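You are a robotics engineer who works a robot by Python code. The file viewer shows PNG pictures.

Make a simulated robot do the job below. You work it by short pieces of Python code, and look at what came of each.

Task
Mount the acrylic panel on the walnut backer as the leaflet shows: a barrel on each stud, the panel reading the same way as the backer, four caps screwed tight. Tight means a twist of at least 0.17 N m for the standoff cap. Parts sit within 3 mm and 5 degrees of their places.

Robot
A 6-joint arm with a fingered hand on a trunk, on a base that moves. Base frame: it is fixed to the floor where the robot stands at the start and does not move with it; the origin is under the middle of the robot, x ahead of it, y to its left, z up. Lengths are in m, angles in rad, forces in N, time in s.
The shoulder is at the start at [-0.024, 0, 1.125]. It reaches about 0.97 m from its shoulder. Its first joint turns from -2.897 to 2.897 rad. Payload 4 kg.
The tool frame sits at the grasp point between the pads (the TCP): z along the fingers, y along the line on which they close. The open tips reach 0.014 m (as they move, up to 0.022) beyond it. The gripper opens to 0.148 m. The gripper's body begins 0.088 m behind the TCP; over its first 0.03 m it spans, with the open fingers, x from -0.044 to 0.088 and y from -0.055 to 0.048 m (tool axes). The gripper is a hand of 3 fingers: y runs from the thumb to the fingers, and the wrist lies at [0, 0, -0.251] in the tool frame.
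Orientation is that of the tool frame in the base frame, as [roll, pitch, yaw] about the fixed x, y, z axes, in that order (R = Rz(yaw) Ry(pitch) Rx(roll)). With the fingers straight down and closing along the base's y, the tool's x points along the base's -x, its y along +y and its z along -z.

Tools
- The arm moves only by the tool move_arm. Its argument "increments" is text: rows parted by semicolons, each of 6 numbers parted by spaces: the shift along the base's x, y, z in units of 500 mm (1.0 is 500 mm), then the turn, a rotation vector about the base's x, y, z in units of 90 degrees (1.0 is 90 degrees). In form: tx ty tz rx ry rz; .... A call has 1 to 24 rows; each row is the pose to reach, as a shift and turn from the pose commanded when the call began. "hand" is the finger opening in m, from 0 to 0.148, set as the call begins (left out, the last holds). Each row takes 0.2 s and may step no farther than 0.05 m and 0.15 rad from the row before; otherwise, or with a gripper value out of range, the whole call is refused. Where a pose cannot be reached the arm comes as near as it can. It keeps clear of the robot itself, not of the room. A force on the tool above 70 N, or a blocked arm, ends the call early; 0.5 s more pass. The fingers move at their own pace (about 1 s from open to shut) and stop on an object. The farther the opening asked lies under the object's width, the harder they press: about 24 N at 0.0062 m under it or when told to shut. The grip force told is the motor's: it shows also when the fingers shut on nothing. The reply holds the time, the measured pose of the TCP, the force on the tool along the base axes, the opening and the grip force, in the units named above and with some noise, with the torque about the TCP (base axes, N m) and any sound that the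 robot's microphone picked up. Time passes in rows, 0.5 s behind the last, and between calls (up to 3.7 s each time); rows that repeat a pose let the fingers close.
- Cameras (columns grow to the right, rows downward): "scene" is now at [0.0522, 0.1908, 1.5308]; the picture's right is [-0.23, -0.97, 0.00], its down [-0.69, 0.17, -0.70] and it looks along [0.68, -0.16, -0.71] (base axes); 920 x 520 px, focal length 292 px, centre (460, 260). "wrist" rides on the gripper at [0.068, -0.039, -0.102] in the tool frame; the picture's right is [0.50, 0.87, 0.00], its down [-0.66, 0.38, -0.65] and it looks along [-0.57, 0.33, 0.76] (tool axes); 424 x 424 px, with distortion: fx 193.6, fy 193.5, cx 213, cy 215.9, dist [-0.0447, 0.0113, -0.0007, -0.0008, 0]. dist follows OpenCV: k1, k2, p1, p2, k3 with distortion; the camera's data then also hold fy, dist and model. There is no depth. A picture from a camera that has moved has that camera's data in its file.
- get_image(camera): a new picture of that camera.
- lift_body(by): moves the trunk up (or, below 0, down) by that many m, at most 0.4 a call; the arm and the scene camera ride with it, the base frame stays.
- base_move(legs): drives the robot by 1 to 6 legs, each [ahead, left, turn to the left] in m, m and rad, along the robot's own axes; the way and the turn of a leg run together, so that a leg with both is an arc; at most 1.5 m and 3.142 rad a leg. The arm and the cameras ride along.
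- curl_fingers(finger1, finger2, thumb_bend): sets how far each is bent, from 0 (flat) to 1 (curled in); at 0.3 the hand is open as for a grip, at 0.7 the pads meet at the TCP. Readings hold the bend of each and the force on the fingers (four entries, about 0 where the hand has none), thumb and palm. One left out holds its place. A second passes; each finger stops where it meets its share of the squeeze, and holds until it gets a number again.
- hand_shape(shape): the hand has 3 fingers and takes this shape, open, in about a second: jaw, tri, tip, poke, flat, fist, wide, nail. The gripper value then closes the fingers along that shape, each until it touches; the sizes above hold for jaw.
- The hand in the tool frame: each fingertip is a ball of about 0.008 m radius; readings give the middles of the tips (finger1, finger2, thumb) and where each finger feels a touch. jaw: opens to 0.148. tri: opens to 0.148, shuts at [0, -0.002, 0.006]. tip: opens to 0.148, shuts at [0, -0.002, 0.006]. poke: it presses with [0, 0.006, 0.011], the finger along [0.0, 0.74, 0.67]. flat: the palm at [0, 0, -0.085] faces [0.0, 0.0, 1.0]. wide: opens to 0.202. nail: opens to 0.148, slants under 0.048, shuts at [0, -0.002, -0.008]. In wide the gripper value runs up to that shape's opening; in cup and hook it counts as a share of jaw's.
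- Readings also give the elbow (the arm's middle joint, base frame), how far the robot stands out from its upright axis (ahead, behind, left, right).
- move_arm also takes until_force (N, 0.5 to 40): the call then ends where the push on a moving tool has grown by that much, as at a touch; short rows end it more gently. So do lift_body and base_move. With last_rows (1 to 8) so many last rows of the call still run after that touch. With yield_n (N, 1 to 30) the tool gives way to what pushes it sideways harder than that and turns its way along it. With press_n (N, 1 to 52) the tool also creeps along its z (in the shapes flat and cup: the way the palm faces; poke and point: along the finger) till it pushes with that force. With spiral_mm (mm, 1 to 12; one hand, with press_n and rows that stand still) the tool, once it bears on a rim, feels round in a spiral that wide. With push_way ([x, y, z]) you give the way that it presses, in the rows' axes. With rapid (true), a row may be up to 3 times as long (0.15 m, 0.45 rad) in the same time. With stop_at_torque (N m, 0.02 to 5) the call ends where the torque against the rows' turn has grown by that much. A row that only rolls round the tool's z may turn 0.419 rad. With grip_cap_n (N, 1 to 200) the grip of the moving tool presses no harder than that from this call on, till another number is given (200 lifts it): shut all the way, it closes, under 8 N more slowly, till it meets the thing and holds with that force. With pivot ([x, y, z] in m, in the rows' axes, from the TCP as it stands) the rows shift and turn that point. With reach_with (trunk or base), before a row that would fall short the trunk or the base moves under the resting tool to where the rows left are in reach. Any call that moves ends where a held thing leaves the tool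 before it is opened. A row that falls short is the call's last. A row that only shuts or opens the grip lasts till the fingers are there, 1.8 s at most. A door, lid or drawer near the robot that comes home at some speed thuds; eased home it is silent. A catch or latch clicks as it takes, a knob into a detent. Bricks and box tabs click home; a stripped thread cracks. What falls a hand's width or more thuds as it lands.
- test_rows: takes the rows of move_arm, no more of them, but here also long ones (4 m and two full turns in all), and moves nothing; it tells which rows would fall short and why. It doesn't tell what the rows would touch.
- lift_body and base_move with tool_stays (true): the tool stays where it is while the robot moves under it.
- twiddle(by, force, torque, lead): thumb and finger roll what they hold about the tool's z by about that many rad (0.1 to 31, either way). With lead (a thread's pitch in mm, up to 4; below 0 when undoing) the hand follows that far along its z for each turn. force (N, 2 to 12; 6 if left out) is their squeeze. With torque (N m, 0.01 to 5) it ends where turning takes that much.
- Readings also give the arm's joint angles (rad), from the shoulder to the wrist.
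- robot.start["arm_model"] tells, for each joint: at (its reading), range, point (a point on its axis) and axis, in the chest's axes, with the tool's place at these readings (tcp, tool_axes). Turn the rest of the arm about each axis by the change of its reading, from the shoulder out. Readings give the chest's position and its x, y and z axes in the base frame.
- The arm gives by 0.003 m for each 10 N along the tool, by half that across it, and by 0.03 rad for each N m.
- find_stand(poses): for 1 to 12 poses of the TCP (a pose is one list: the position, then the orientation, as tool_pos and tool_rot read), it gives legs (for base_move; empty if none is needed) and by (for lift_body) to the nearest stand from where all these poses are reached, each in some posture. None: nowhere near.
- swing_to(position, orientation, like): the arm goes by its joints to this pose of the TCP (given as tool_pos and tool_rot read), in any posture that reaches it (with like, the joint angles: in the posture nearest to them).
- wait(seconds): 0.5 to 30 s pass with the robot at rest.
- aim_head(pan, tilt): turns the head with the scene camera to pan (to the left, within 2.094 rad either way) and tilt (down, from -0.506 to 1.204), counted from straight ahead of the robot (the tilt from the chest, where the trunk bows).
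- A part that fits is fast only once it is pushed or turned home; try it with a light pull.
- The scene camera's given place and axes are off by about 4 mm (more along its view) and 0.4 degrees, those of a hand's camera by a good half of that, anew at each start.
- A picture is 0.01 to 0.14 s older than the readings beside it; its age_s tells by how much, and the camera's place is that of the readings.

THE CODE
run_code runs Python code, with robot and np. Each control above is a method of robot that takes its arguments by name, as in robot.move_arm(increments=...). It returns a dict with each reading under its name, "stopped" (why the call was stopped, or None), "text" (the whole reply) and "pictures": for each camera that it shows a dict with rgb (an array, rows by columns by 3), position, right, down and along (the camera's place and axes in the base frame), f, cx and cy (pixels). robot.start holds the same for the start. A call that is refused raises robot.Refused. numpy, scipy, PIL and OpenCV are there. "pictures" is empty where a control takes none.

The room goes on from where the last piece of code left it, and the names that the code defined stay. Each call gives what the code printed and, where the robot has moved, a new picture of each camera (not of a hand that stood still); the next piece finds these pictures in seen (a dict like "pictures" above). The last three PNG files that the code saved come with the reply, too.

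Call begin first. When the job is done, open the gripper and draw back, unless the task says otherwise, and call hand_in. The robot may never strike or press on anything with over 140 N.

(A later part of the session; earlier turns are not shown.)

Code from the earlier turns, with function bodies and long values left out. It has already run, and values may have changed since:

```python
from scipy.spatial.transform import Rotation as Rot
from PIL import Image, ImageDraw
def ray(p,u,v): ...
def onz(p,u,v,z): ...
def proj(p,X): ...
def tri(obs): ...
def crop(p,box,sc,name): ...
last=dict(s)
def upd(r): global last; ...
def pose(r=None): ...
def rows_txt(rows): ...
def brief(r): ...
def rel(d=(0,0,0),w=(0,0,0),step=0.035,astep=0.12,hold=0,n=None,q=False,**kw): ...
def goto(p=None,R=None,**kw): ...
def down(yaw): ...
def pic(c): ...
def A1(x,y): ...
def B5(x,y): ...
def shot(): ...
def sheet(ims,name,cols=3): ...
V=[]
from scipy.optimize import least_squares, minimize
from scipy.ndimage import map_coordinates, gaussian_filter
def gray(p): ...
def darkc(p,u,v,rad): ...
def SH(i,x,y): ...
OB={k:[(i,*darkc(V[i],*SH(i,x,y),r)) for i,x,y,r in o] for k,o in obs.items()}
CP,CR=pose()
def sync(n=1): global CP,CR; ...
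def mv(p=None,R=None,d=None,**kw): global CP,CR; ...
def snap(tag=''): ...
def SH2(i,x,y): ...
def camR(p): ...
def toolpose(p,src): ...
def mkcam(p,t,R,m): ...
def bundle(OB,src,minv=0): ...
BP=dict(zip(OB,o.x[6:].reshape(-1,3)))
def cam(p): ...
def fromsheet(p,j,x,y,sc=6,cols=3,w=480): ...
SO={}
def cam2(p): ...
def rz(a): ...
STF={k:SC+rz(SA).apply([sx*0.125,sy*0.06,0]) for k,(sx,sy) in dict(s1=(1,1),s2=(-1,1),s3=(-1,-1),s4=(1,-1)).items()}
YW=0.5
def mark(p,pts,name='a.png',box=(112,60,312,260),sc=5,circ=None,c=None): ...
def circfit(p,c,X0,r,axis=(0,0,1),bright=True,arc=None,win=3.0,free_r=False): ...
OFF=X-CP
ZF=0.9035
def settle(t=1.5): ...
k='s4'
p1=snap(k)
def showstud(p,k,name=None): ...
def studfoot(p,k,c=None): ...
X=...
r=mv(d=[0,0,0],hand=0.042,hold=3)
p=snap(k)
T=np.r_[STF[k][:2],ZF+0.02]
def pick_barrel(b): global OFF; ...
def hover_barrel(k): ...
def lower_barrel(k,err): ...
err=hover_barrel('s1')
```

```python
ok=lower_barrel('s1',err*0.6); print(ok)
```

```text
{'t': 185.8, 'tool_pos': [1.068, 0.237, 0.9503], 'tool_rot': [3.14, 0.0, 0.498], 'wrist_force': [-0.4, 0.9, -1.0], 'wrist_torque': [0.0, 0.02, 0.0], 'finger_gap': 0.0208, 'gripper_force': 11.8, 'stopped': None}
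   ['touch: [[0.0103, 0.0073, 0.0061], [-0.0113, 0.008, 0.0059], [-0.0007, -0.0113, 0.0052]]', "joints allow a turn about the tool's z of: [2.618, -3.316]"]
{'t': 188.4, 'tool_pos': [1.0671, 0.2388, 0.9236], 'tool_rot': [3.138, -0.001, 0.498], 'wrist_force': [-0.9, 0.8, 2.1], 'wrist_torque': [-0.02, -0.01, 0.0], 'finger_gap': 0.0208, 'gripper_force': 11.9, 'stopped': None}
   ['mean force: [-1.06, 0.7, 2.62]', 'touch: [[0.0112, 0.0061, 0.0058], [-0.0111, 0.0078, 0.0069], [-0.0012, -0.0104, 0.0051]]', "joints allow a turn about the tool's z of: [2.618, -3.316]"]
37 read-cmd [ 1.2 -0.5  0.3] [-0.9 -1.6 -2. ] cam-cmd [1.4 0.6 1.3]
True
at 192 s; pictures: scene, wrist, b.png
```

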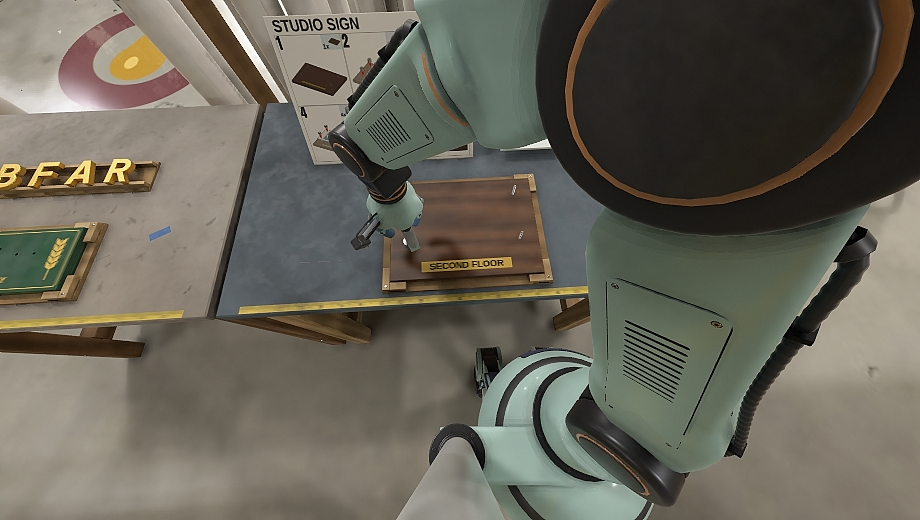

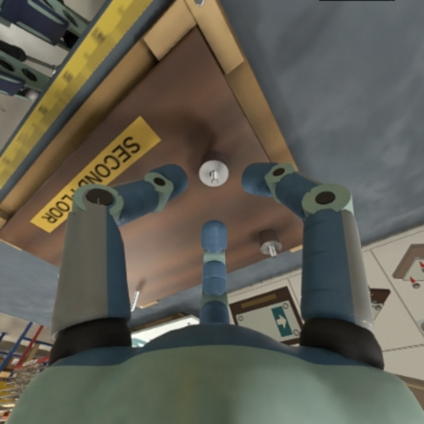

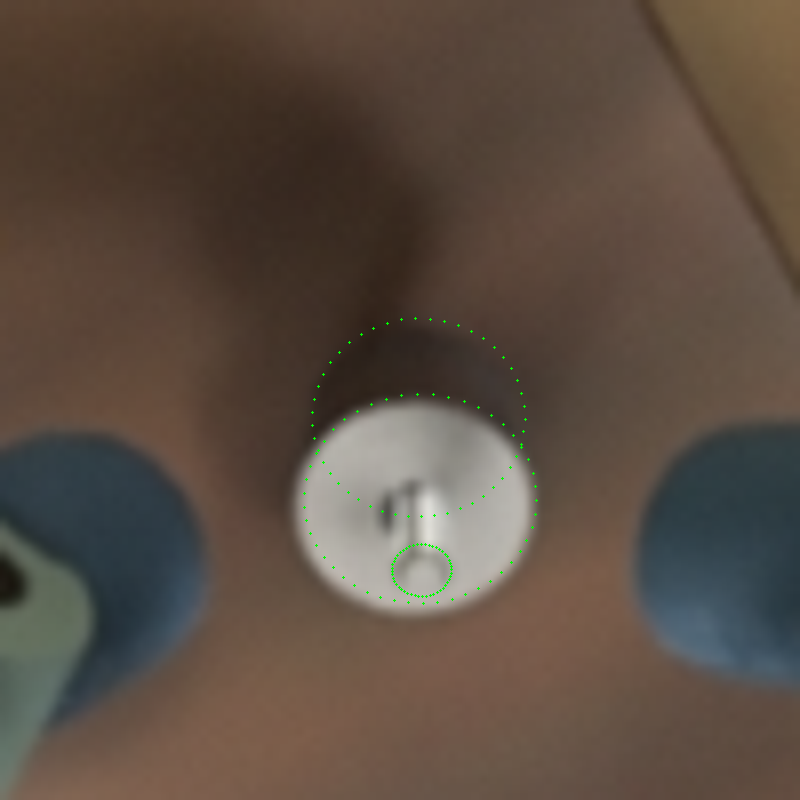

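```python
pick_barrel('b3'); err=hover_barrel('s3')
```

```text
38 read-cmd [-0.2  2.1  1.9] [-1.4 -0.8 -2. ] cam-cmd [0.4 1.8 1.8]
barrel [0.9 0.7 0. ] 0.01249 6.923260185401695e-05
gap 0.021 [10.7, 9.7, 0.0, 0.0, 10.2, 0.0]
39 read-cmd [-1.7  0.5  1.6] [-0.9 -1.6 -2. ] cam-cmd [-0.8  0.   2.2]
in hand [-1.06 -1.3   1.  ] 0.012623872650283871 7.032101208784888e-05
40 read-cmd [-0.   1.7  0.8] [-1.3 -3.  -0. ] cam-cmd [ 1.   1.3 -0.2]
err [-0.80364598 -0.1846653 ]
at 212 s; pictures: scene, wrist, a.png
```

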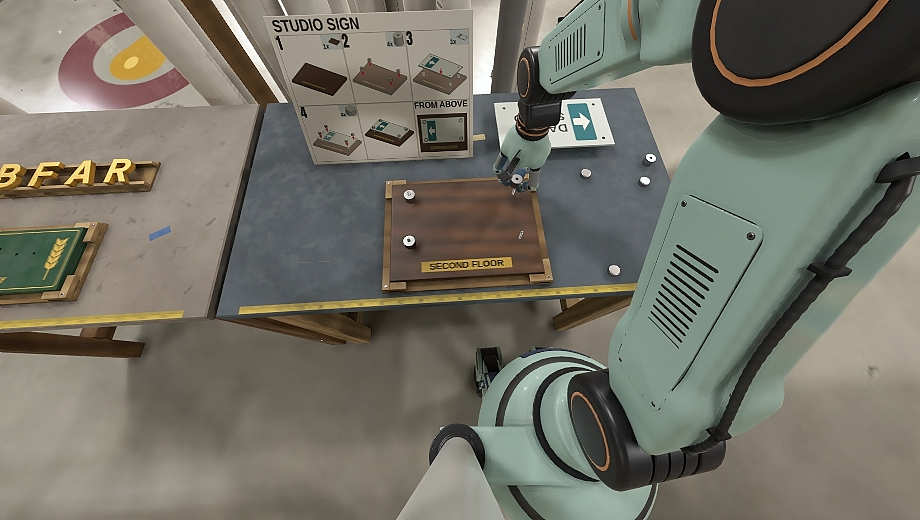

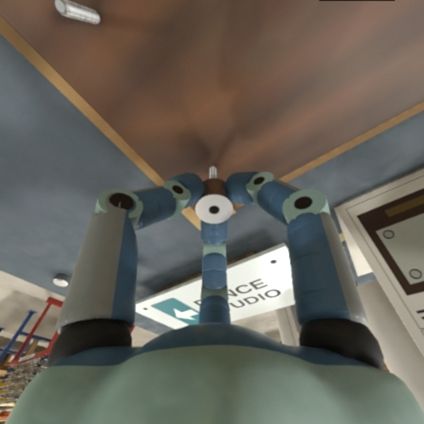

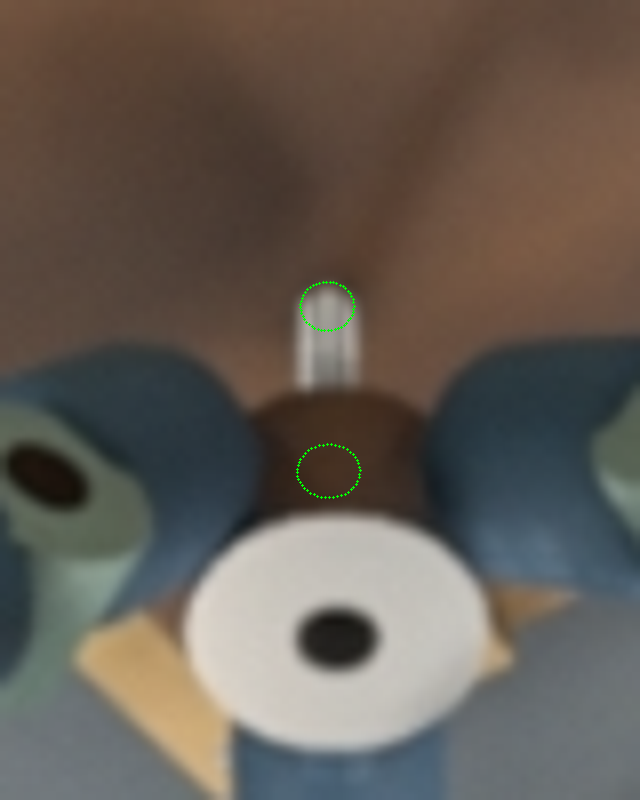

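```python
ok=lower_barrel('s3',err*0.6); print(ok)
if ok:
    pick_barrel('b4'); err=hover_barrel('s2')
```

```text
{'t': 213.5, 'tool_pos': [0.8264, 0.1021, 0.95], 'tool_rot': [3.139, -0.002, 0.5], 'wrist_force': [-0.4, -0.2, -0.5], 'wrist_torque': [-0.01, -0.03, 0.01], 'finger_gap': 0.0208, 'gripper_force': 11.2, 'stopped': None}
   ['touch: [[0.0102, 0.0061, 0.0063], [-0.0119, 0.0077, 0.0052], [-0.0001, -0.0112, 0.0049]]', "joints allow a turn about the tool's z of: [3.316, -2.618]"]
{'t': 216.1, 'tool_pos': [0.8255, 0.1015, 0.9235], 'tool_rot': [3.139, -0.002, 0.5], 'wrist_force': [0.3, -0.4, 2.6], 'wrist_torque': [0.01, 0.01, 0.03], 'finger_gap': 0.021, 'gripper_force': 11.7, 'stopped': None}
   ['mean force: [0.24, -0.09, 0.92]', 'touch: [[0.0092, 0.0057, 0.0049], [-0.0116, 0.0079, 0.005], [0.0004, -0.0108, 0.0055]]', "joints allow a turn about the tool's z of: [3.316, -2.618]"]
41 read-cmd [0.4 1.3 0.1] [-1.3 -3.  -0. ] cam-cmd [-0.2  2.1  1.6]
True
42 read-cmd [-1.4  2.2  3.6] [-1.3 -3.  -0. ] cam-cmd [-1.2  2.5  3.5]
barrel [1.5 0.4 0. ] 0.01228 3.770221642647453e-05
gap 0.0209 [6.2, 7.8, 0.1, 0.0, 7.7, 0.0]
43 read-cmd [-3.   1.9 -0.3] [-1.3 -3.  -0. ] cam-cmd [-2.9  1.3 -0.3]
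in hand [-2.8  -1.97  1.  ] 0.012395794317363151 7.744648790497868e-05
44 read-cmd [-1.4  2.2  0.5] [ 0.  -3.4 -0. ] cam-cmd [-0.9  0.8  1.1]
err [ 1.43454796 -1.01776643]
at 239 s; pictures: scene, wrist, b.png, a.png
```

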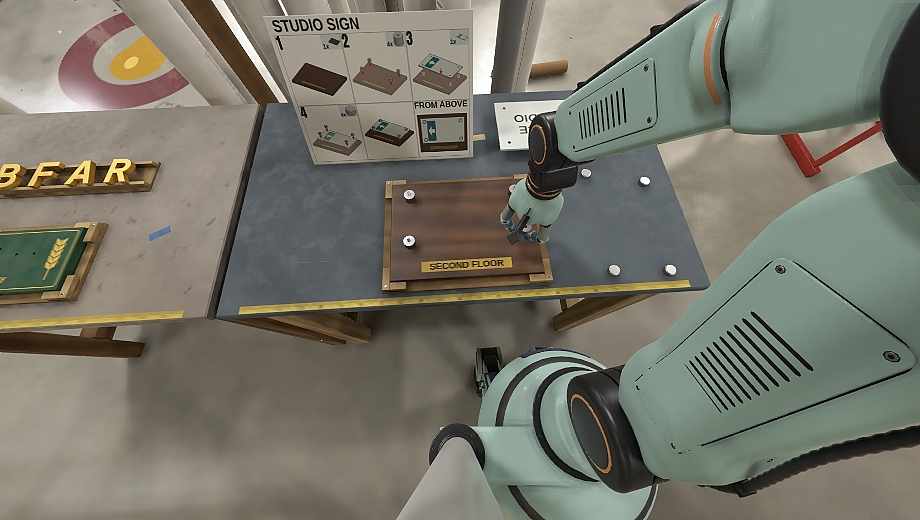

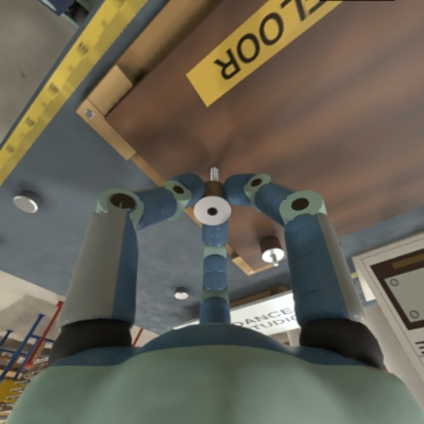

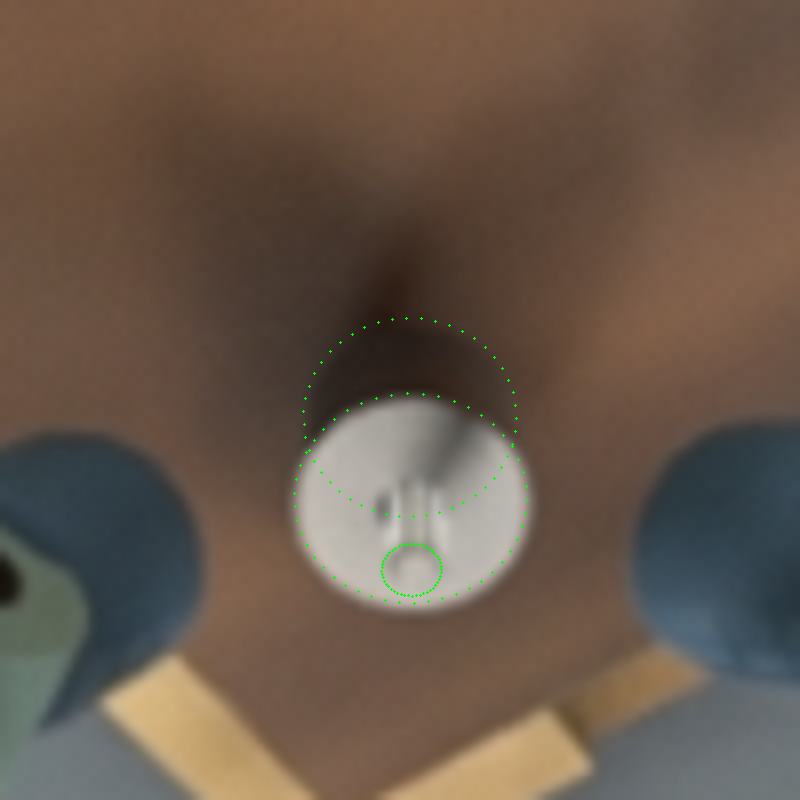

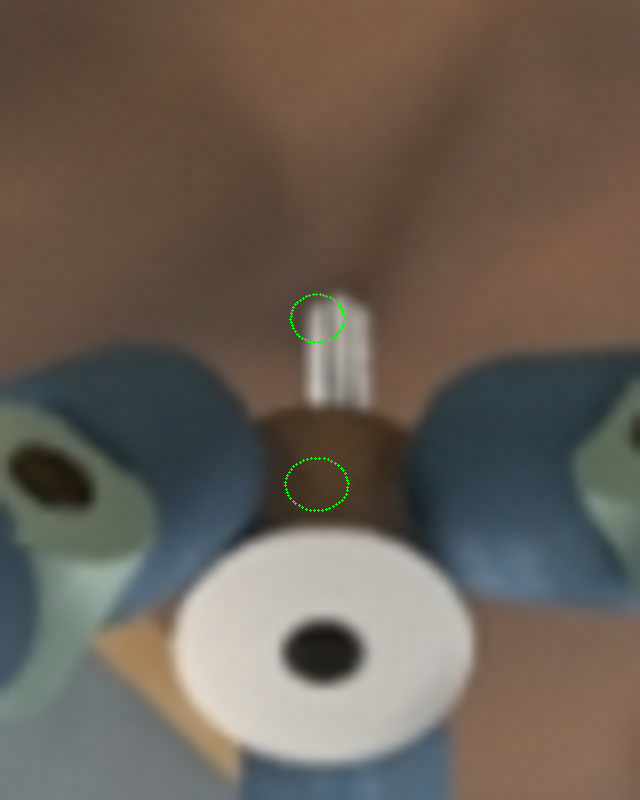

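```python
ok=lower_barrel('s2',err*0.4); print(ok)
```

```text
{'t': 241.1, 'tool_pos': [0.8213, 0.2207, 0.9566], 'tool_rot': [3.14, -0.003, 0.5], 'wrist_force': [1.6, -0.4, 0.2], 'wrist_torque': [0.0, 0.0, -0.01], 'finger_gap': 0.0202, 'gripper_force': 11.8, 'stopped': "stopped in row 5: the force on the tool changed by as much as was asked; the commanded pose now lies on the row's line, as far along as the tool got"}
   ['touch: [[0.0074, 0.0067, 0.0055], [-0.0136, 0.0075, 0.0053], [-0.002, -0.0115, 0.0045]]', "joints allow a turn about the tool's z of: [3.142, -2.793]", "stopped in row 5: the force on the tool changed by as much as was asked; the commanded pose now lies on the row's line, as far along as the tool got"]
{'t': 241.1, 'tool_pos': [0.8213, 0.2207, 0.9566], 'tool_rot': [3.14, -0.003, 0.5], 'wrist_force': [1.6, -0.4, 0.2], 'wrist_torque': [0.0, 0.0, -0.01], 'finger_gap': 0.0202, 'gripper_force': 11.8, 'stopped': "stopped in row 5: the force on the tool changed by as much as was asked; the commanded pose now lies on the row's line, as far along as the tool got"}
   ['touch: [[0.0074, 0.0067, 0.0055], [-0.0136, 0.0075, 0.0053], [-0.002, -0.0115, 0.0045]]', "joints allow a turn about the tool's z of: [3.142, -2.793]", "stopped in row 5: the force on the tool changed by as much as was asked; the commanded pose now lies on the row's line, as far along as the tool got"]
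False
at 241 s; pictures: scene, wrist
```

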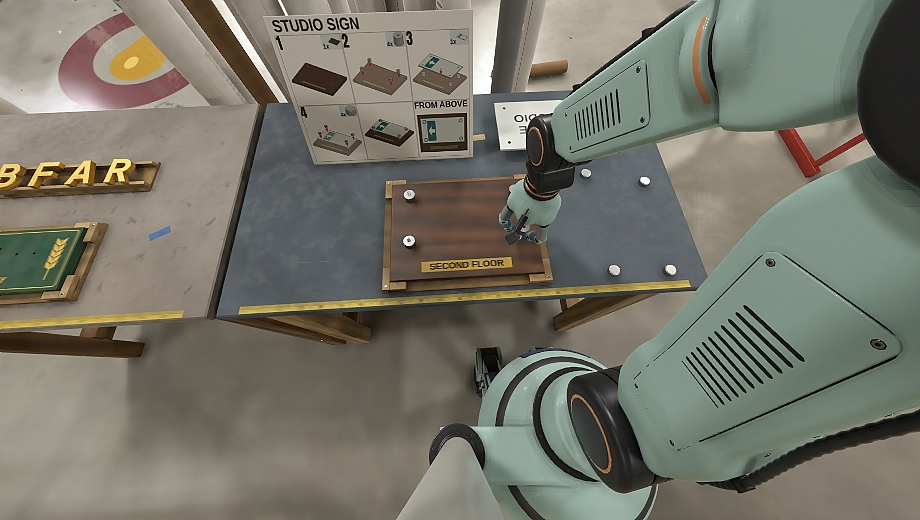

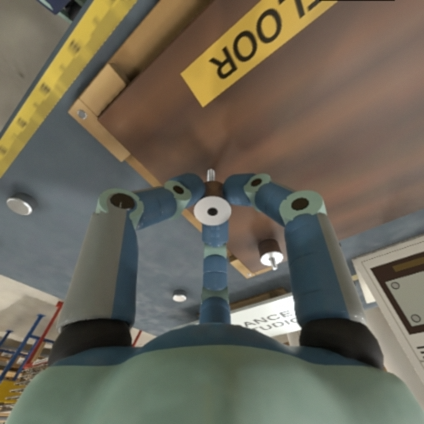

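```python
mv(d=[0,0,0.005])
for i in range(4):
    r=settle(1.0); print(r['tool_pos'],r['chest position'],r['trunk travel left (down, up)'])
k='s2';p=snap(k); X,rr,e=circfit(p,cam(p),CP+[0,0,0.001],0.0125)
err=studfoot(p,k)-X[:2]; print('err',err*1000,(X-CP)*1000,rr)
mark(p,[],box=(172,130,252,230),sc=8,circ=[(X,0.0125),(X-[0,0,0.02],0.0125),(np.r_[X[:2],ZF],0.003)])
```

```text
[0.8213, 0.2217, 0.9616] [0.7495, 0.5893, 1.1294] [-0.275, 0.042]
[0.8213, 0.2217, 0.9616] [0.7495, 0.5893, 1.1294] [-0.275, 0.042]
[0.8213, 0.2217, 0.9616] [0.7495, 0.5893, 1.1294] [-0.275, 0.042]
[0.8213, 0.2217, 0.9616] [0.7495, 0.5893, 1.1294] [-0.275, 0.042]
45 read-cmd [0. 1. 0.] [0. 0. 0.] cam-cmd [ 2.   2.4 -0.2]
err [-0.6462467  0.6197675] [-2.0049148 -2.9545907  1.       ] 0.012554368867565386
at 246 s; pictures: scene, wrist, a.png
```

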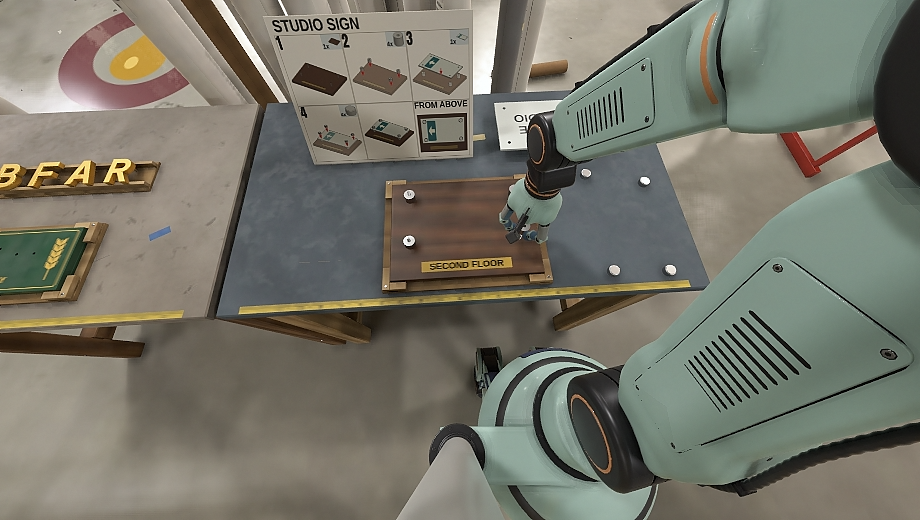

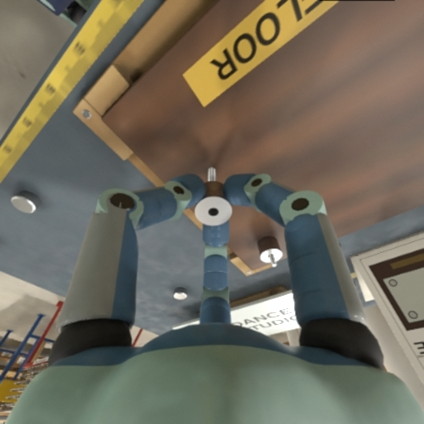

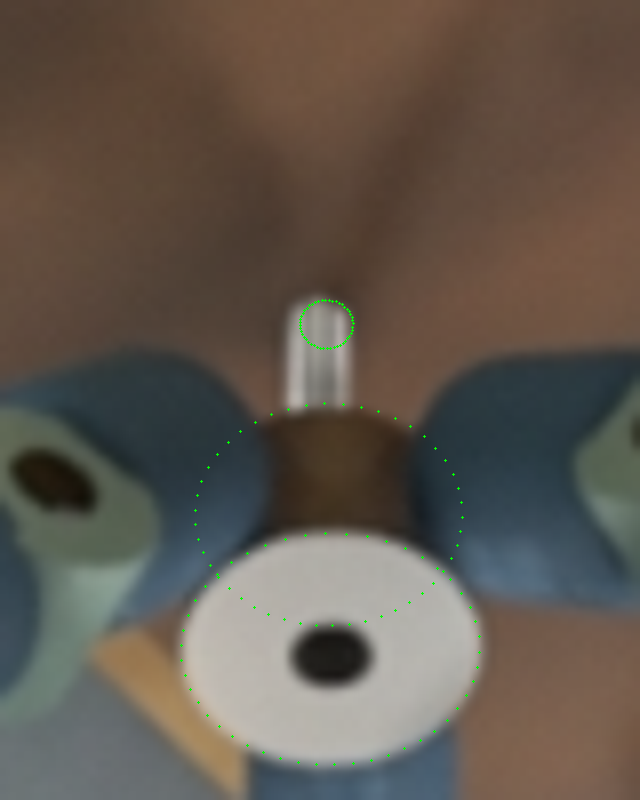

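```python
mv(d=[err[0]*1.3,err[1]*1.3,-0.003],n=3,hold=2); settle(1)
p=snap(k); X,rr,e=circfit(p,cam(p),CP+[0,0,0.001],0.0125)
err=studfoot(p,k)-X[:2]; print('err',err*1000,(X-CP)*1000,rr)
mark(p,[],box=(172,130,252,230),sc=8,circ=[(X,0.0125),(X-[0,0,0.02],0.0125),(np.r_[X[:2],ZF],0.003)])
```

```text
46 read-cmd [2.4 1.2 0.3] [0. 0. 0.] cam-cmd [ 1.8  0.7 -0.3]
err [-0.86565231 -0.28648998] [-1.98274646 -2.9071112   1.        ] 0.01255779859399636
at 249 s; pictures: scene, wrist, a.png
```

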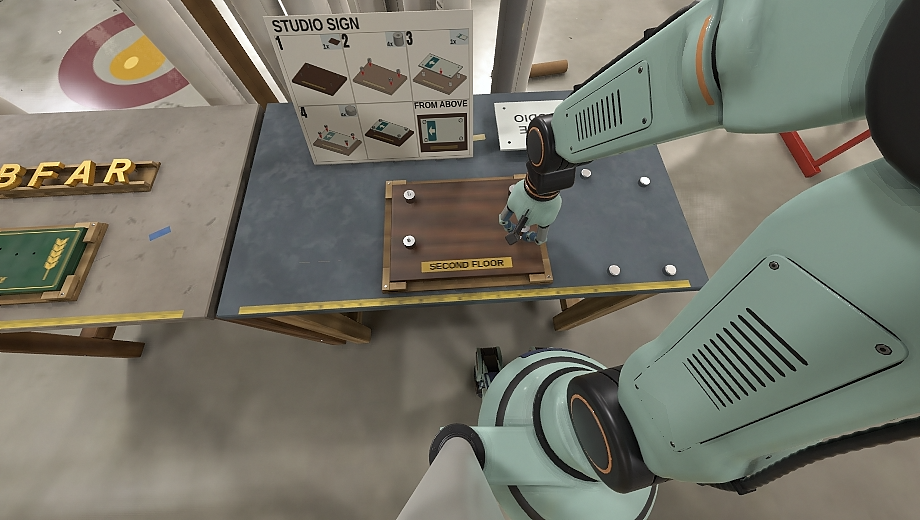

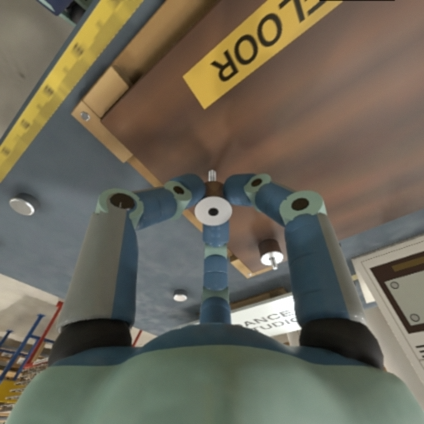

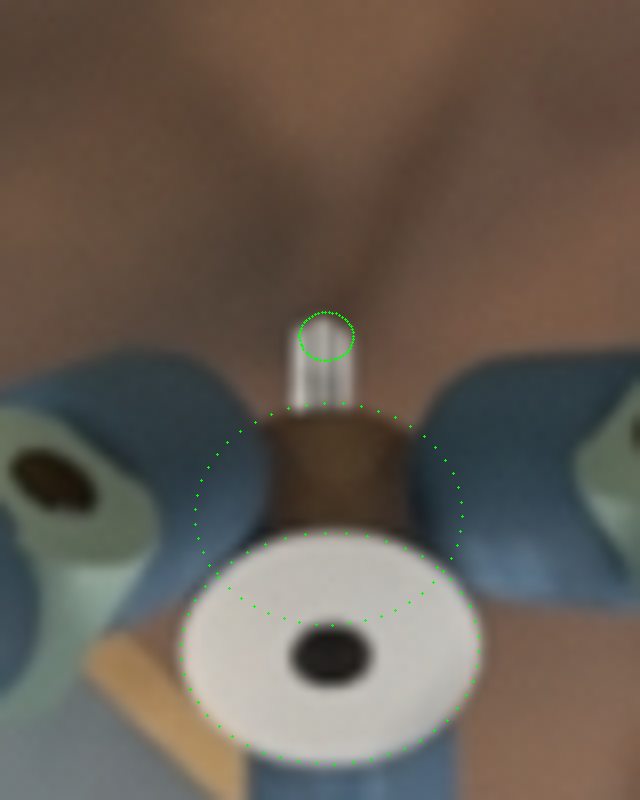

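```python
for it in range(3):
    e2=err+np.array([-0.85,0.52])*0.0004
    if np.linalg.norm(e2)<0.0005: break
    mv(d=[e2[0]*0.8,e2[1]*0.8,0],n=1,hold=2); settle(0.5)
    p=snap(k); X,rr,e=circfit(p,cam(p),CP+[0,0,0.001],0.0125)
    err=studfoot(p,k)-X[:2]; print('err',err*1000)
ok=lower_barrel('s2',err*0); print(ok)
```

```text
47 read-cmd [0.5 2.7 0.3] [0. 0. 0.] cam-cmd [0.5 2.  1.7]
err [1.18949284 0.35050772]
48 read-cmd [ 0.6  0.7 -0.3] [0. 0. 0.] cam-cmd [1.2 1.8 1.3]
err [ 0.38028464 -0.18828906]
{'t': 254.4, 'tool_pos': [0.82, 0.2231, 0.9467], 'tool_rot': [3.14, -0.003, 0.5], 'wrist_force': [0.4, 0.4, -0.4], 'wrist_torque': [-0.04, 0.01, 0.0], 'finger_gap': 0.0207, 'gripper_force': 12.1, 'stopped': None}
   ['touch: [[0.0071, 0.0062, 0.0052], [-0.0149, 0.0078, 0.0046], [-0.0013, -0.01, 0.005]]', "joints allow a turn about the tool's z of: [3.142, -2.793]"]
{'t': 256.8, 'tool_pos': [0.8213, 0.2228, 0.9242], 'tool_rot': [3.14, -0.001, 0.5], 'wrist_force': [-0.5, 0.6, 1.4], 'wrist_torque': [0.02, 0.03, 0.01], 'finger_gap': 0.0208, 'gripper_force': 12.0, 'stopped': "stopped in row 10: the force on the tool changed by as much as was asked; the commanded pose now lies on the row's line, as far along as the tool got"}
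   ['mean force: [-0.18, 1.14, 2.55]', 'touch: [[0.007, 0.0069, 0.0044], [-0.0144, 0.0082, 0.0049], [-0.0013, -0.0105, 0.0046]]', "joints allow a turn about the tool's z of: [3.142, -2.793]", "stopped in row 10: the force on the tool changed by as much as was asked; the commanded pose now lies on the row's line, as far along as the tool got"]
{'t': 256.8, 'tool_pos': [0.8213, 0.2228, 0.9242], 'tool_rot': [3.14, -0.001, 0.5], 'wrist_force': [-0.5, 0.6, 1.4], 'wrist_torque': [0.02, 0.03, 0.01], 'finger_gap': 0.0208, 'gripper_force': 12.0, 'stopped': "stopped in row 10: the force on the tool changed by as much as was asked; the commanded pose now lies on the row's line, as far along as the tool got"}
   ['mean force: [-0.18, 1.14, 2.55]', 'touch: [[0.007, 0.0069, 0.0044], [-0.0144, 0.0082, 0.0049], [-0.0013, -0.0105, 0.0046]]', "joints allow a turn about the tool's z of: [3.142, -2.793]", "stopped in row 10: the force on the tool changed by as much as was asked; the commanded pose now lies on the row's line, as far along as the tool got"]
49 read-cmd [-0.6  1.3  0.1] [ 1.  -1.8  0. ] cam-cmd [-0.3  1.5 -0.2]
True
at 260 s; pictures: scene, wrist, b.png
```

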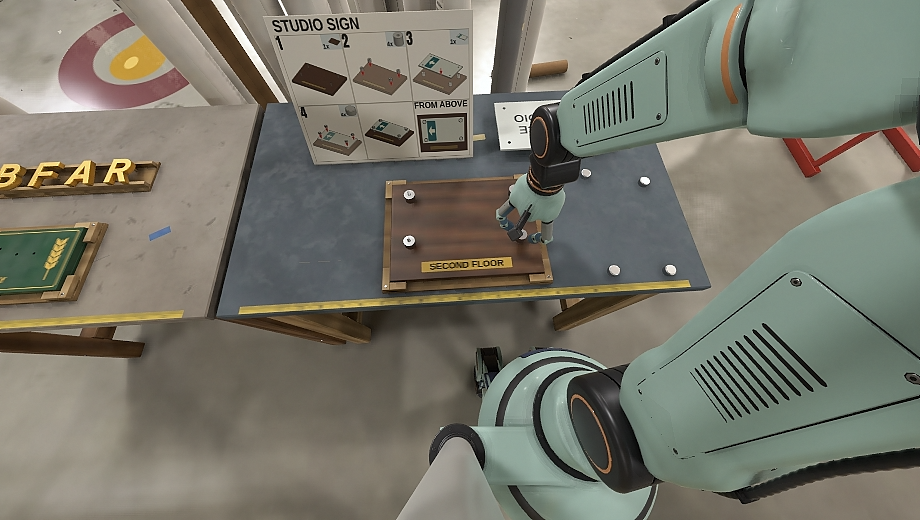

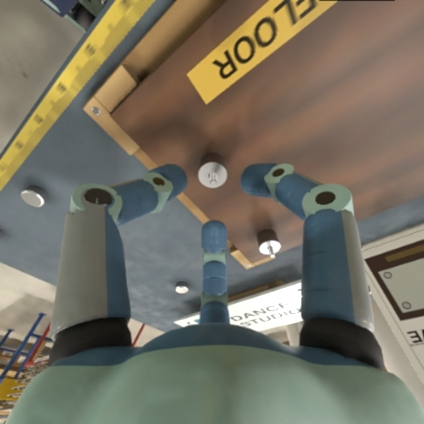

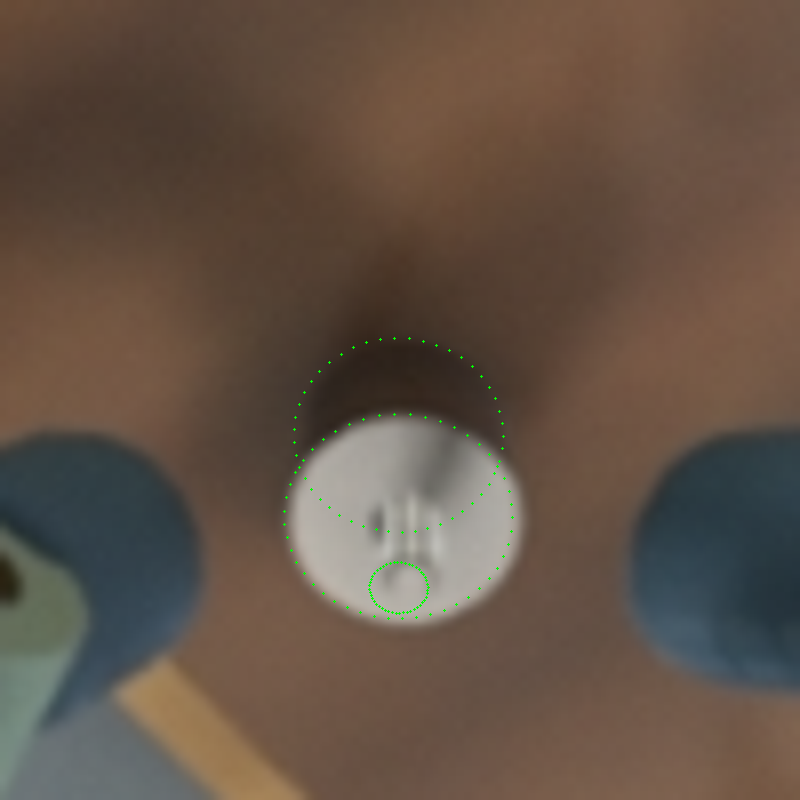

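```python
mv([CP[0],CP[1],1.0])
upd(robot.hand_shape(shape='wide'))
def test(p,R):
    return robot.test_rows(increments=rows_txt([(np.array(p)-CP,(R*CR.inv()).as_rotvec())]))['text']
print(test([0.76,-0.115,0.89],down(-1.51)))
print(test([0.76,-0.115,1.0],down(-1.51)))
mv([0.72,0.0,1.0],down(1.0)); settle(); snap('P')
mv([0.70,-0.10,0.98],down(1.0)); settle(); snap('P')
mv([0.70,-0.10,0.98],down(-0.3)); settle(); snap('P')
mv([0.74,-0.115,0.98],down(-1.51)); settle(); snap('P')
print(last['text'])
sheet([Image.fromarray(p['rgb']).resize((848,848),Image.BICUBIC) for p in V[-4:]],'a.png',2)
```

```text
every row is in reach
fingertips at the last pose, as now bent (base frame): [[0.71, -0.212, 0.9], [0.699, -0.023, 0.901], [0.867, -0.108, 0.901]]
every row is in reach
fingertips at the last pose, as now bent (base frame): [[0.71, -0.213, 1.011], [0.699, -0.023, 1.011], [0.868, -0.108, 1.012]]
50 read-cmd [-0.4  1.2 -0.9] [-1.4 -2.2 -0. ] cam-cmd [-0.7  1.  -0.9]
51 read-cmd [ 1.3  2.5 -0.7] [-2.2 -1.6  0. ] cam-cmd [ 0.4  1.9 -1. ]
52 read-cmd [ 1.1 -0.2 -1.8] [-0.1  1.1  3. ] cam-cmd [ 0.9  0.3 -0.2]
53 read-cmd [ 0.3 -0.4 -1.9] [-0.2  3.6  3. ] cam-cmd [-0.3  0.2 -0.7]
t: 277.8
tool_pos: [0.7403, -0.1154, 0.9781]
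tool_rot: [3.138, 0.0, -1.507]
wrist_force: [-0.5, -0.1, 0.8]
mean force: [0.07, 0.07, 0.45]
wrist_torque: [0.01, -0.04, -0.03]
finger_gap: 0.2015
gripper_force: 0.0
shape: wide
bend: [0.05, 0.04, 0.0]
finger forces: [0.1, 0.0, 0.1, 0.0, 0.0, 0.1]
fingertips: [[0.0947, 0.054, -0.0106], [-0.0965, 0.0556, -0.0119], [-0.0009, -0.1097, -0.0145]]
joint angles: [0.016, 0.86, 0.0, 0.887, -0.002, 1.264, 1.494]
elbow: [0.7449, 0.2256, 1.2959]
trunk travel left (down, up): [-0.275, 0.042]
robot x, y, heading: [0.7518, 0.5385, -1.565]
stands out: [0.762, 0.278, 0.335, 0.26]
chest position: [0.7495, 0.5894, 1.1294]
chest axes: [[-0.0009, -0.9912, -0.1321], [1.0, -0.0009, 0.0], [-0.0001, -0.1321, 0.9912]]
head pan, tilt: [-0.002, 1.201]
at 278 s; pictures: scene, wrist, a.png
```

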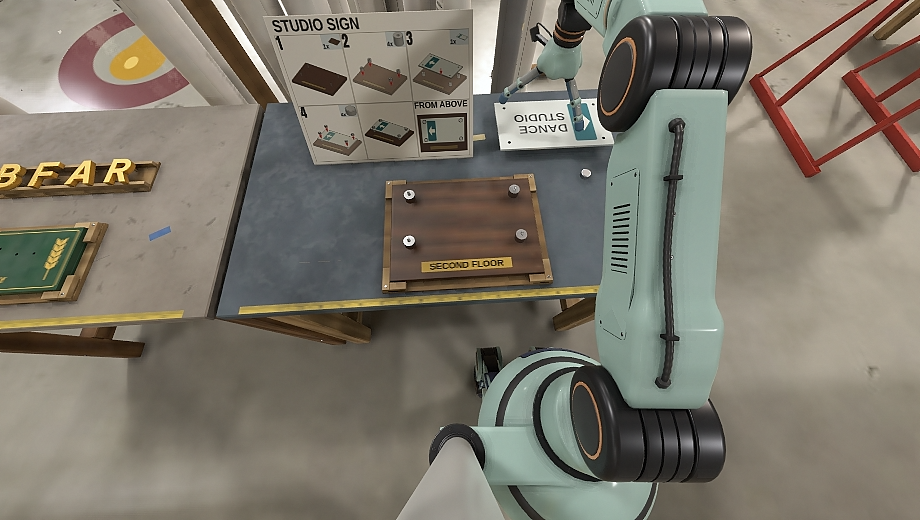

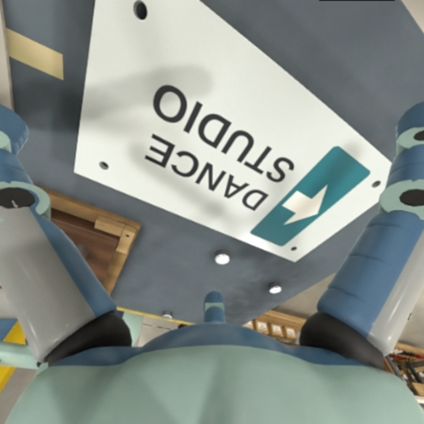

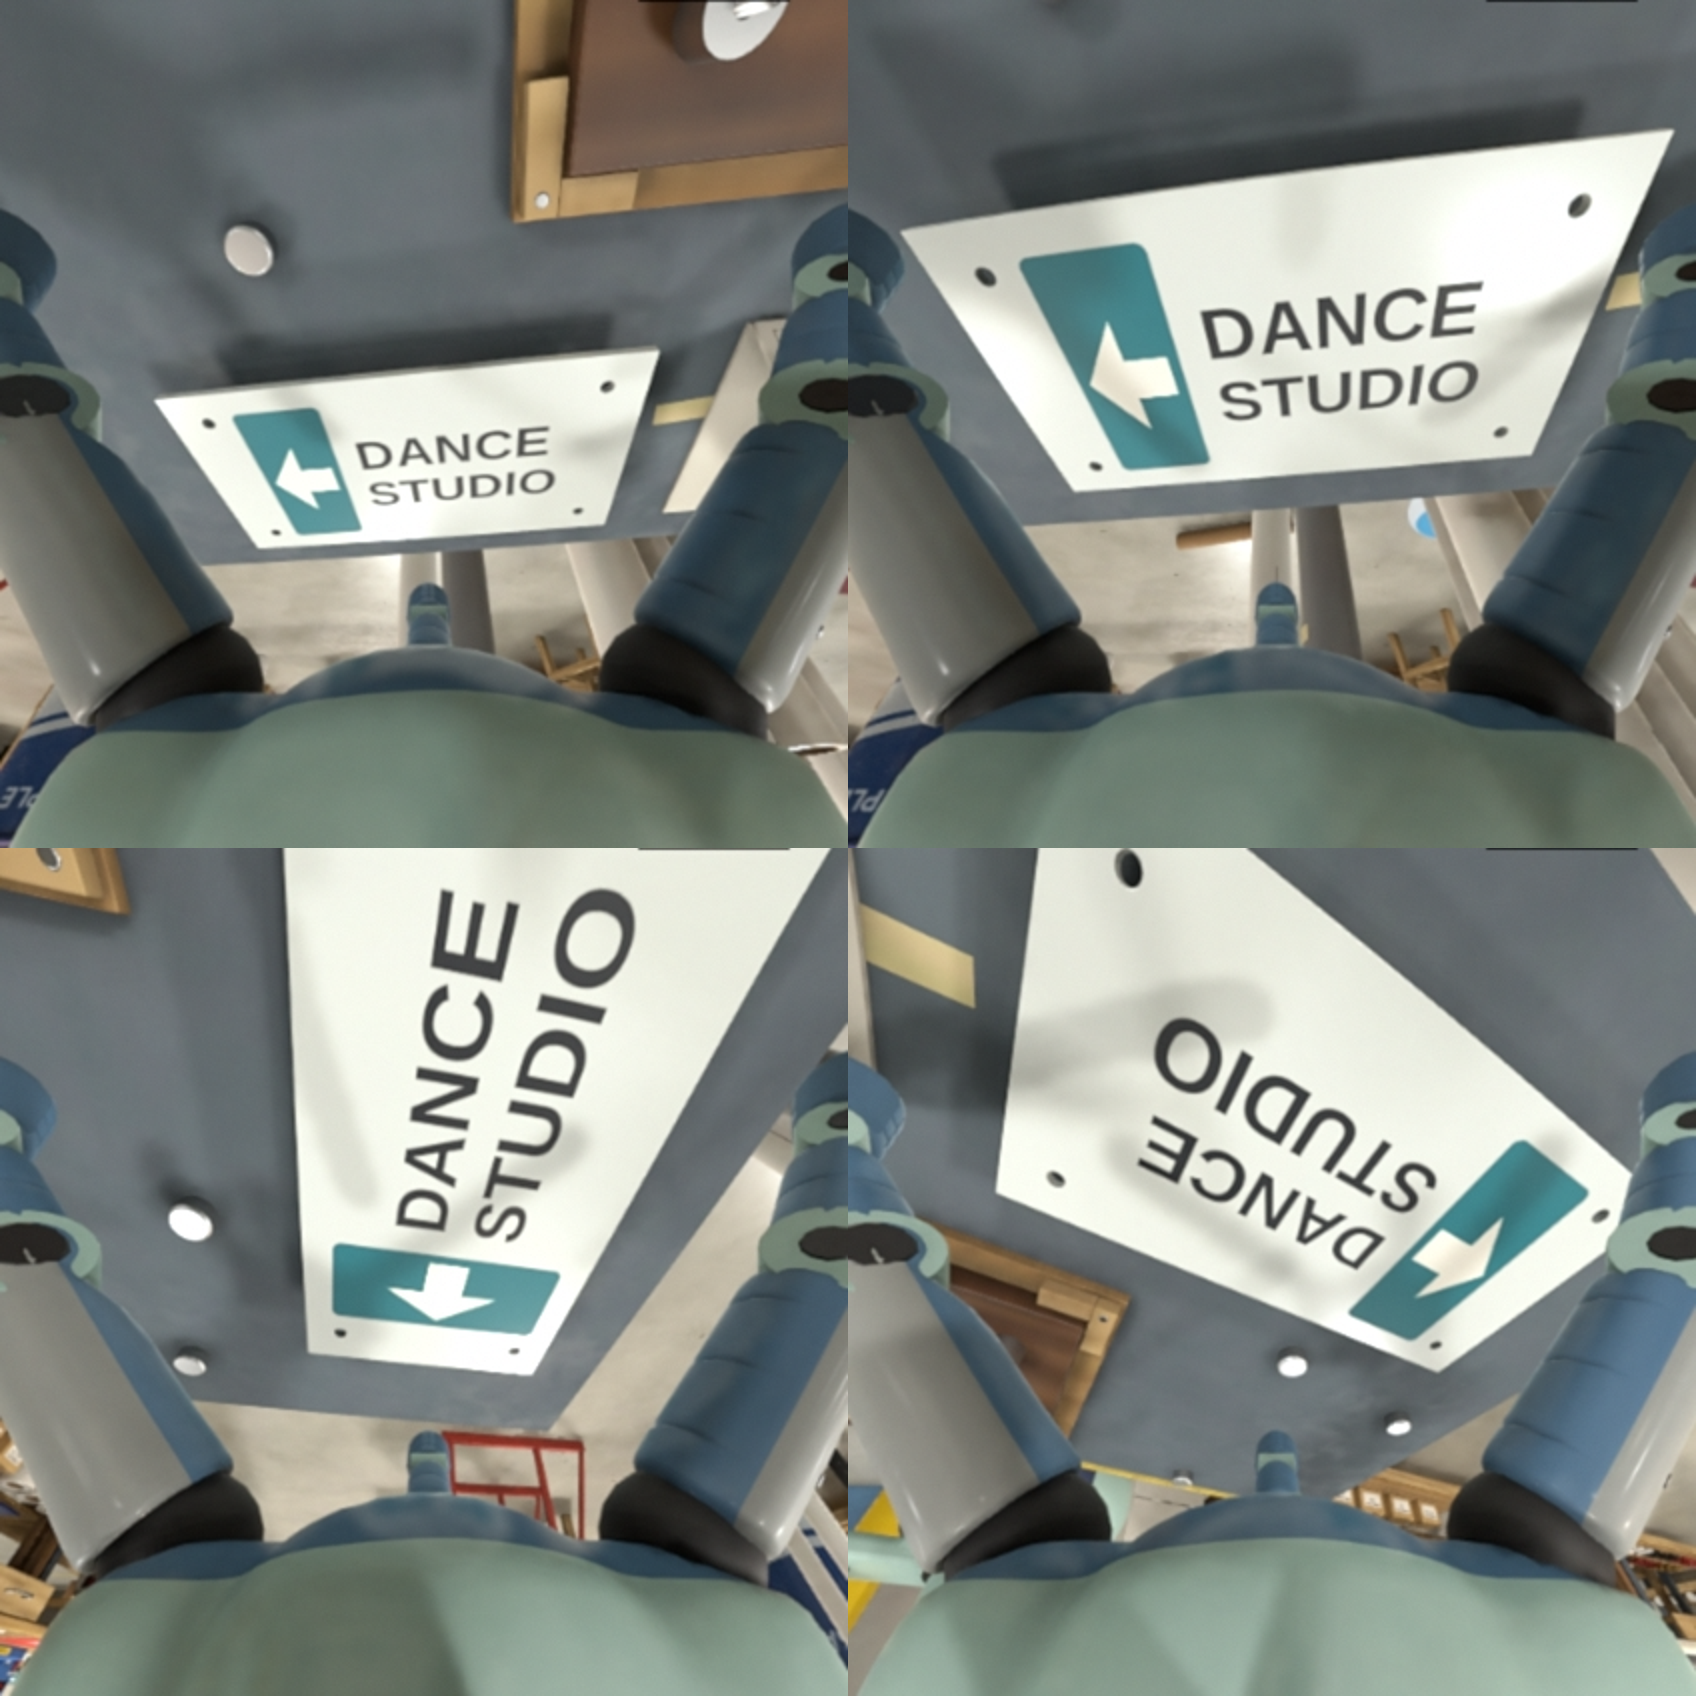

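```python
def S4x(j,x,y): return ((x-(j%2)*848+0.5)/2-0.5,(y-(j//2)*848+0.5)/2-0.5)
PH={'h1':[(0,607,386,5),(1,1579,205,8),(3,1056,1179,6)],'h2':[(0,208,424,4.5),(1,986,276,7),(2,340,1333,4),(3,1435,1345,4)],
'h3':[(0,276,532,3.5),(1,1096,467,4.5),(2,514,1351,3.5),(3,1600,1216,5.5)],'h4':[(0,578,511,3.5),(1,1500,432,5),(3,1129,868,11)]}
OBp={k:[(50+j,*darkc(V[50+j],*S4x(j,x,y),r)) for j,x,y,r in o if not(k=='h4' and j==3)] for k,o in PH.items()}
OBp['h4'].append((53,*S4x(3,1129,868)))
ALL={**OB,**SO,**OBp}
def bundle2(ALL):
    keys=list(ALL); vs=sorted({i for k in keys for i,u,v in ALL[k]}); vi={i:j for j,i in enumerate(vs)}
    X0=np.concatenate([tri([(V[i],u,v) for i,u,v in ALL[k]])[0] for k in keys]); nk=len(keys)
    TP={i:toolpose(V[i],'avg') for i in vs}
    def cams(x): 
        return {i:mkcam(V[i],TP[i][0]+x[6+3*nk+6*vi[i]:][:3],Rot.from_rotvec(x[6+3*nk+6*vi[i]:][3:6])*TP[i][1],x[:6]) for i in vs}
    def f(x):
        C=cams(x);res=[]
        for j,k in enumerate(keys):
            for i,u,v in ALL[k]: res+=list((proj(C[i],x[6+3*j:9+3*j])[0]-[u,v])/0.2)
        d=x[6+3*nk:].reshape(-1,6)
        return np.r_[res,x[:3]/0.002,x[3:6]/0.004,(d[:,:3]/0.0005).ravel(),(d[:,3:]/0.002).ravel()]
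    o=least_squares(f,np.r_[np.zeros(6),X0,np.zeros(6*len(vs))],x_scale=0.001,max_nfev=8)
    n=2*sum(len(ALL[k]) for k in keys)
    print('rms',(np.sqrt(np.mean(o.fun[:n]**2))*0.2).round(3),'mount',(o.x[:6]*1000).round(2),'sd',(np.sqrt(np.diag(np.linalg.inv(o.jac.T@o.jac))[:6])*1000).round(2))
    return o.x[:6],dict(zip(keys,o.x[6:6+3*nk].reshape(-1,3))),cams(o.x)
MA,XP,CC=bundle2(ALL)
for k,v in XP.items(): print(k,v.round(4))
zt=np.mean([XP[k][2] for k in PH])
cor={'pc1':[(0,659,351),(1,1674,129),(3,996,1193)],'pc2':[(0,155,400),(1,901,231),(2,308,1352),(3,1438,1372)],'pc3':[(0,258,548),(1,1075,491),(2,531,1376)],'pc4':[(0,604,524),(1,1532,455)]}
for k,o in cor.items(): print(k,[onz(CC[50+j],*S4x(j,x,y),zt).round(4).tolist() for j,x,y in o])
```

```text
rms 0.095 mount [ 0.03 -0.17 -0.07 -2.3   2.29  3.19] sd [0.3  0.31 2.   1.58 1.37 1.73]
b1 [0.5331 0.2678 0.8979]
b2 [0.5688 0.2174 0.8981]
b3 [0.5271 0.0014 0.8977]
b4 [ 0.4561 -0.0138  0.8977]
s3 [0.8257 0.1012 0.9387]
s4 [1.0747 0.1157 0.9384]
s1 [1.0683 0.2357 0.9381]
s2 [0.8184 0.2208 0.9382]
h1 [ 0.8249 -0.0544  0.9095]
h2 [ 0.5757 -0.0694  0.9094]
h3 [ 0.5827 -0.1893  0.9093]
h4 [ 0.8321 -0.1739  0.9095]
pc1 [[0.8489, -0.0317, 0.9094], [0.8485, -0.0311, 0.9094], [0.8483, -0.0301, 0.9094]]
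pc2 [[0.5501, -0.0494, 0.9094], [0.5503, -0.0492, 0.9094], [0.5502, -0.049, 0.9094], [0.5492, -0.0491, 0.9094]]
pc3 [[0.5593, -0.2123, 0.9094], [0.5602, -0.2122, 0.9094], [0.5574, -0.2129, 0.9094]]
pc4 [[0.8585, -0.1941, 0.9094], [0.8593, -0.1949, 0.9094]]
at 278 s; pictures: none, as the robot has not moved
```

```python
MM=MA.copy()
def cam(p): return mkcam(p,*toolpose(p,'avg'),MM)
for h in [0.196,0.192,0.188,0.184,0.18,0.202]:
    r=mv(d=[0,0,0],hand=h,hold=2); print(h,r['finger_gap'],r['fingertips'],r['bend'])
PC=np.mean([XP[k] for k in PH],0); PA=np.arctan2(*((XP['h1']+XP['h4']-XP['h2']-XP['h3'])[[1,0]])); print(PC,PA)
```

```text
0.196 0.1966 [[0.0922, 0.0526, -0.0092], [-0.0925, 0.0535, -0.0097], [0.0002, -0.1053, -0.0107]] [0.08, 0.08, 0.0]
0.192 0.1917 [[0.0894, 0.0514, -0.0084], [-0.0893, 0.0515, -0.0083], [0.0003, -0.1036, -0.0084]] [0.11, 0.11, 0.05]
0.188 0.1878 [[0.087, 0.0499, -0.0073], [-0.0879, 0.0508, -0.0069], [0.0001, -0.102, -0.0083]] [0.14, 0.13, 0.06]
0.184 0.1816 [[0.085, 0.0494, -0.0052], [-0.0848, 0.0505, -0.0059], [-0.0004, -0.1001, -0.0059]] [0.16, 0.16, 0.1]
0.18 0.1788 [[0.0849, 0.0498, -0.0037], [-0.0845, 0.049, -0.0038], [-0.0002, -0.0981, -0.0032]] [0.16, 0.16, 0.11]
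0.202 0.201 [[0.095, 0.0551, -0.0118], [-0.0929, 0.0544, -0.0113], [0.0001, -0.1091, -0.0128]] [0.04, 0.07, 0.0]
[ 0.70384029 -0.12174569  0.90944706] 0.06085958233763434
at 284 s; pictures: scene, wrist
```

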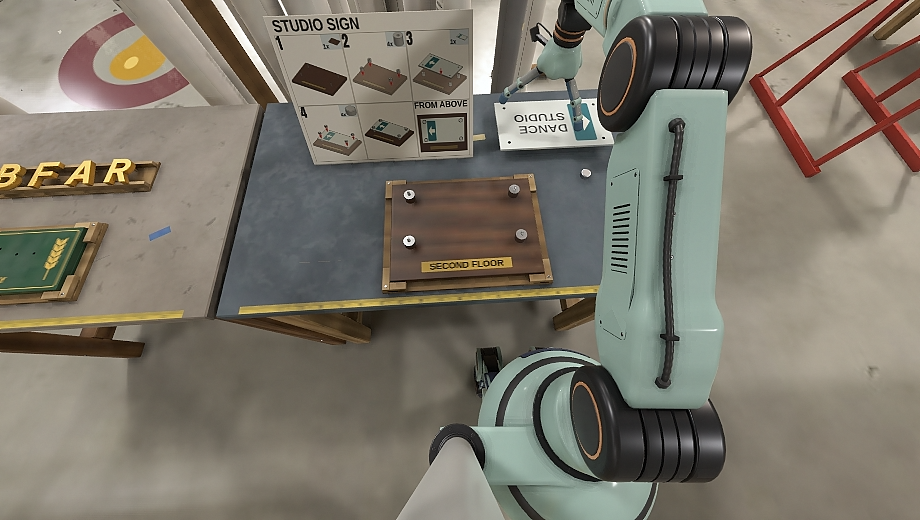

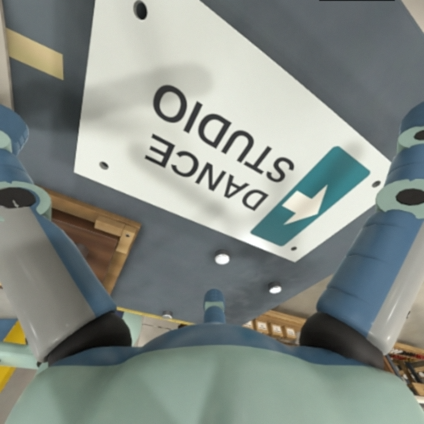

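```python
ex=np.array([np.cos(PA),np.sin(PA),0]);ey=np.array([-np.sin(PA),np.cos(PA),0])
G=PC+0.054*ex
mv([G[0],G[1],0.914],down(-np.pi/2+PA),step=0.015); settle(2)
def tipsw(r=None):
    t,R=pose(r); return t+R.apply(np.array((r or last)['fingertips']))
p=snap('P')
T=tipsw(); print(T.round(4)); print('in panel axes',[(((t-PC)@ex).round(4),((t-PC)@ey).round(4)) for t in T])
HL=[PC+sx*0.125*ex+sy*0.06*ey for sx,sy in [(1,1),(-1,1),(-1,-1),(1,-1)]]
CN=[PC+sx*0.15*ex+sy*0.082*ey for sx,sy in [(1,1),(-1,1),(-1,-1),(1,-1)]]
mark(p,[c for c in CN]+list(T),box=(0,0,424,424),sc=3,circ=[(h,0.004) for h in HL])
```

```text
54 read-cmd [-2.5 -0.3 -0.6] [-0.2  3.6  2.9] cam-cmd [-1.1  0.  -1.2]
[[ 0.7063 -0.2171  0.9254]
 [ 0.695  -0.0296  0.9249]
 [ 0.8641 -0.1119  0.9258]]
in panel axes [(np.float64(-0.0033), np.float64(-0.0953)), (np.float64(-0.0032), np.float64(0.0926)), (np.float64(0.1606), np.float64(0.0))]
at 288 s; pictures: scene, wrist, a.png
```

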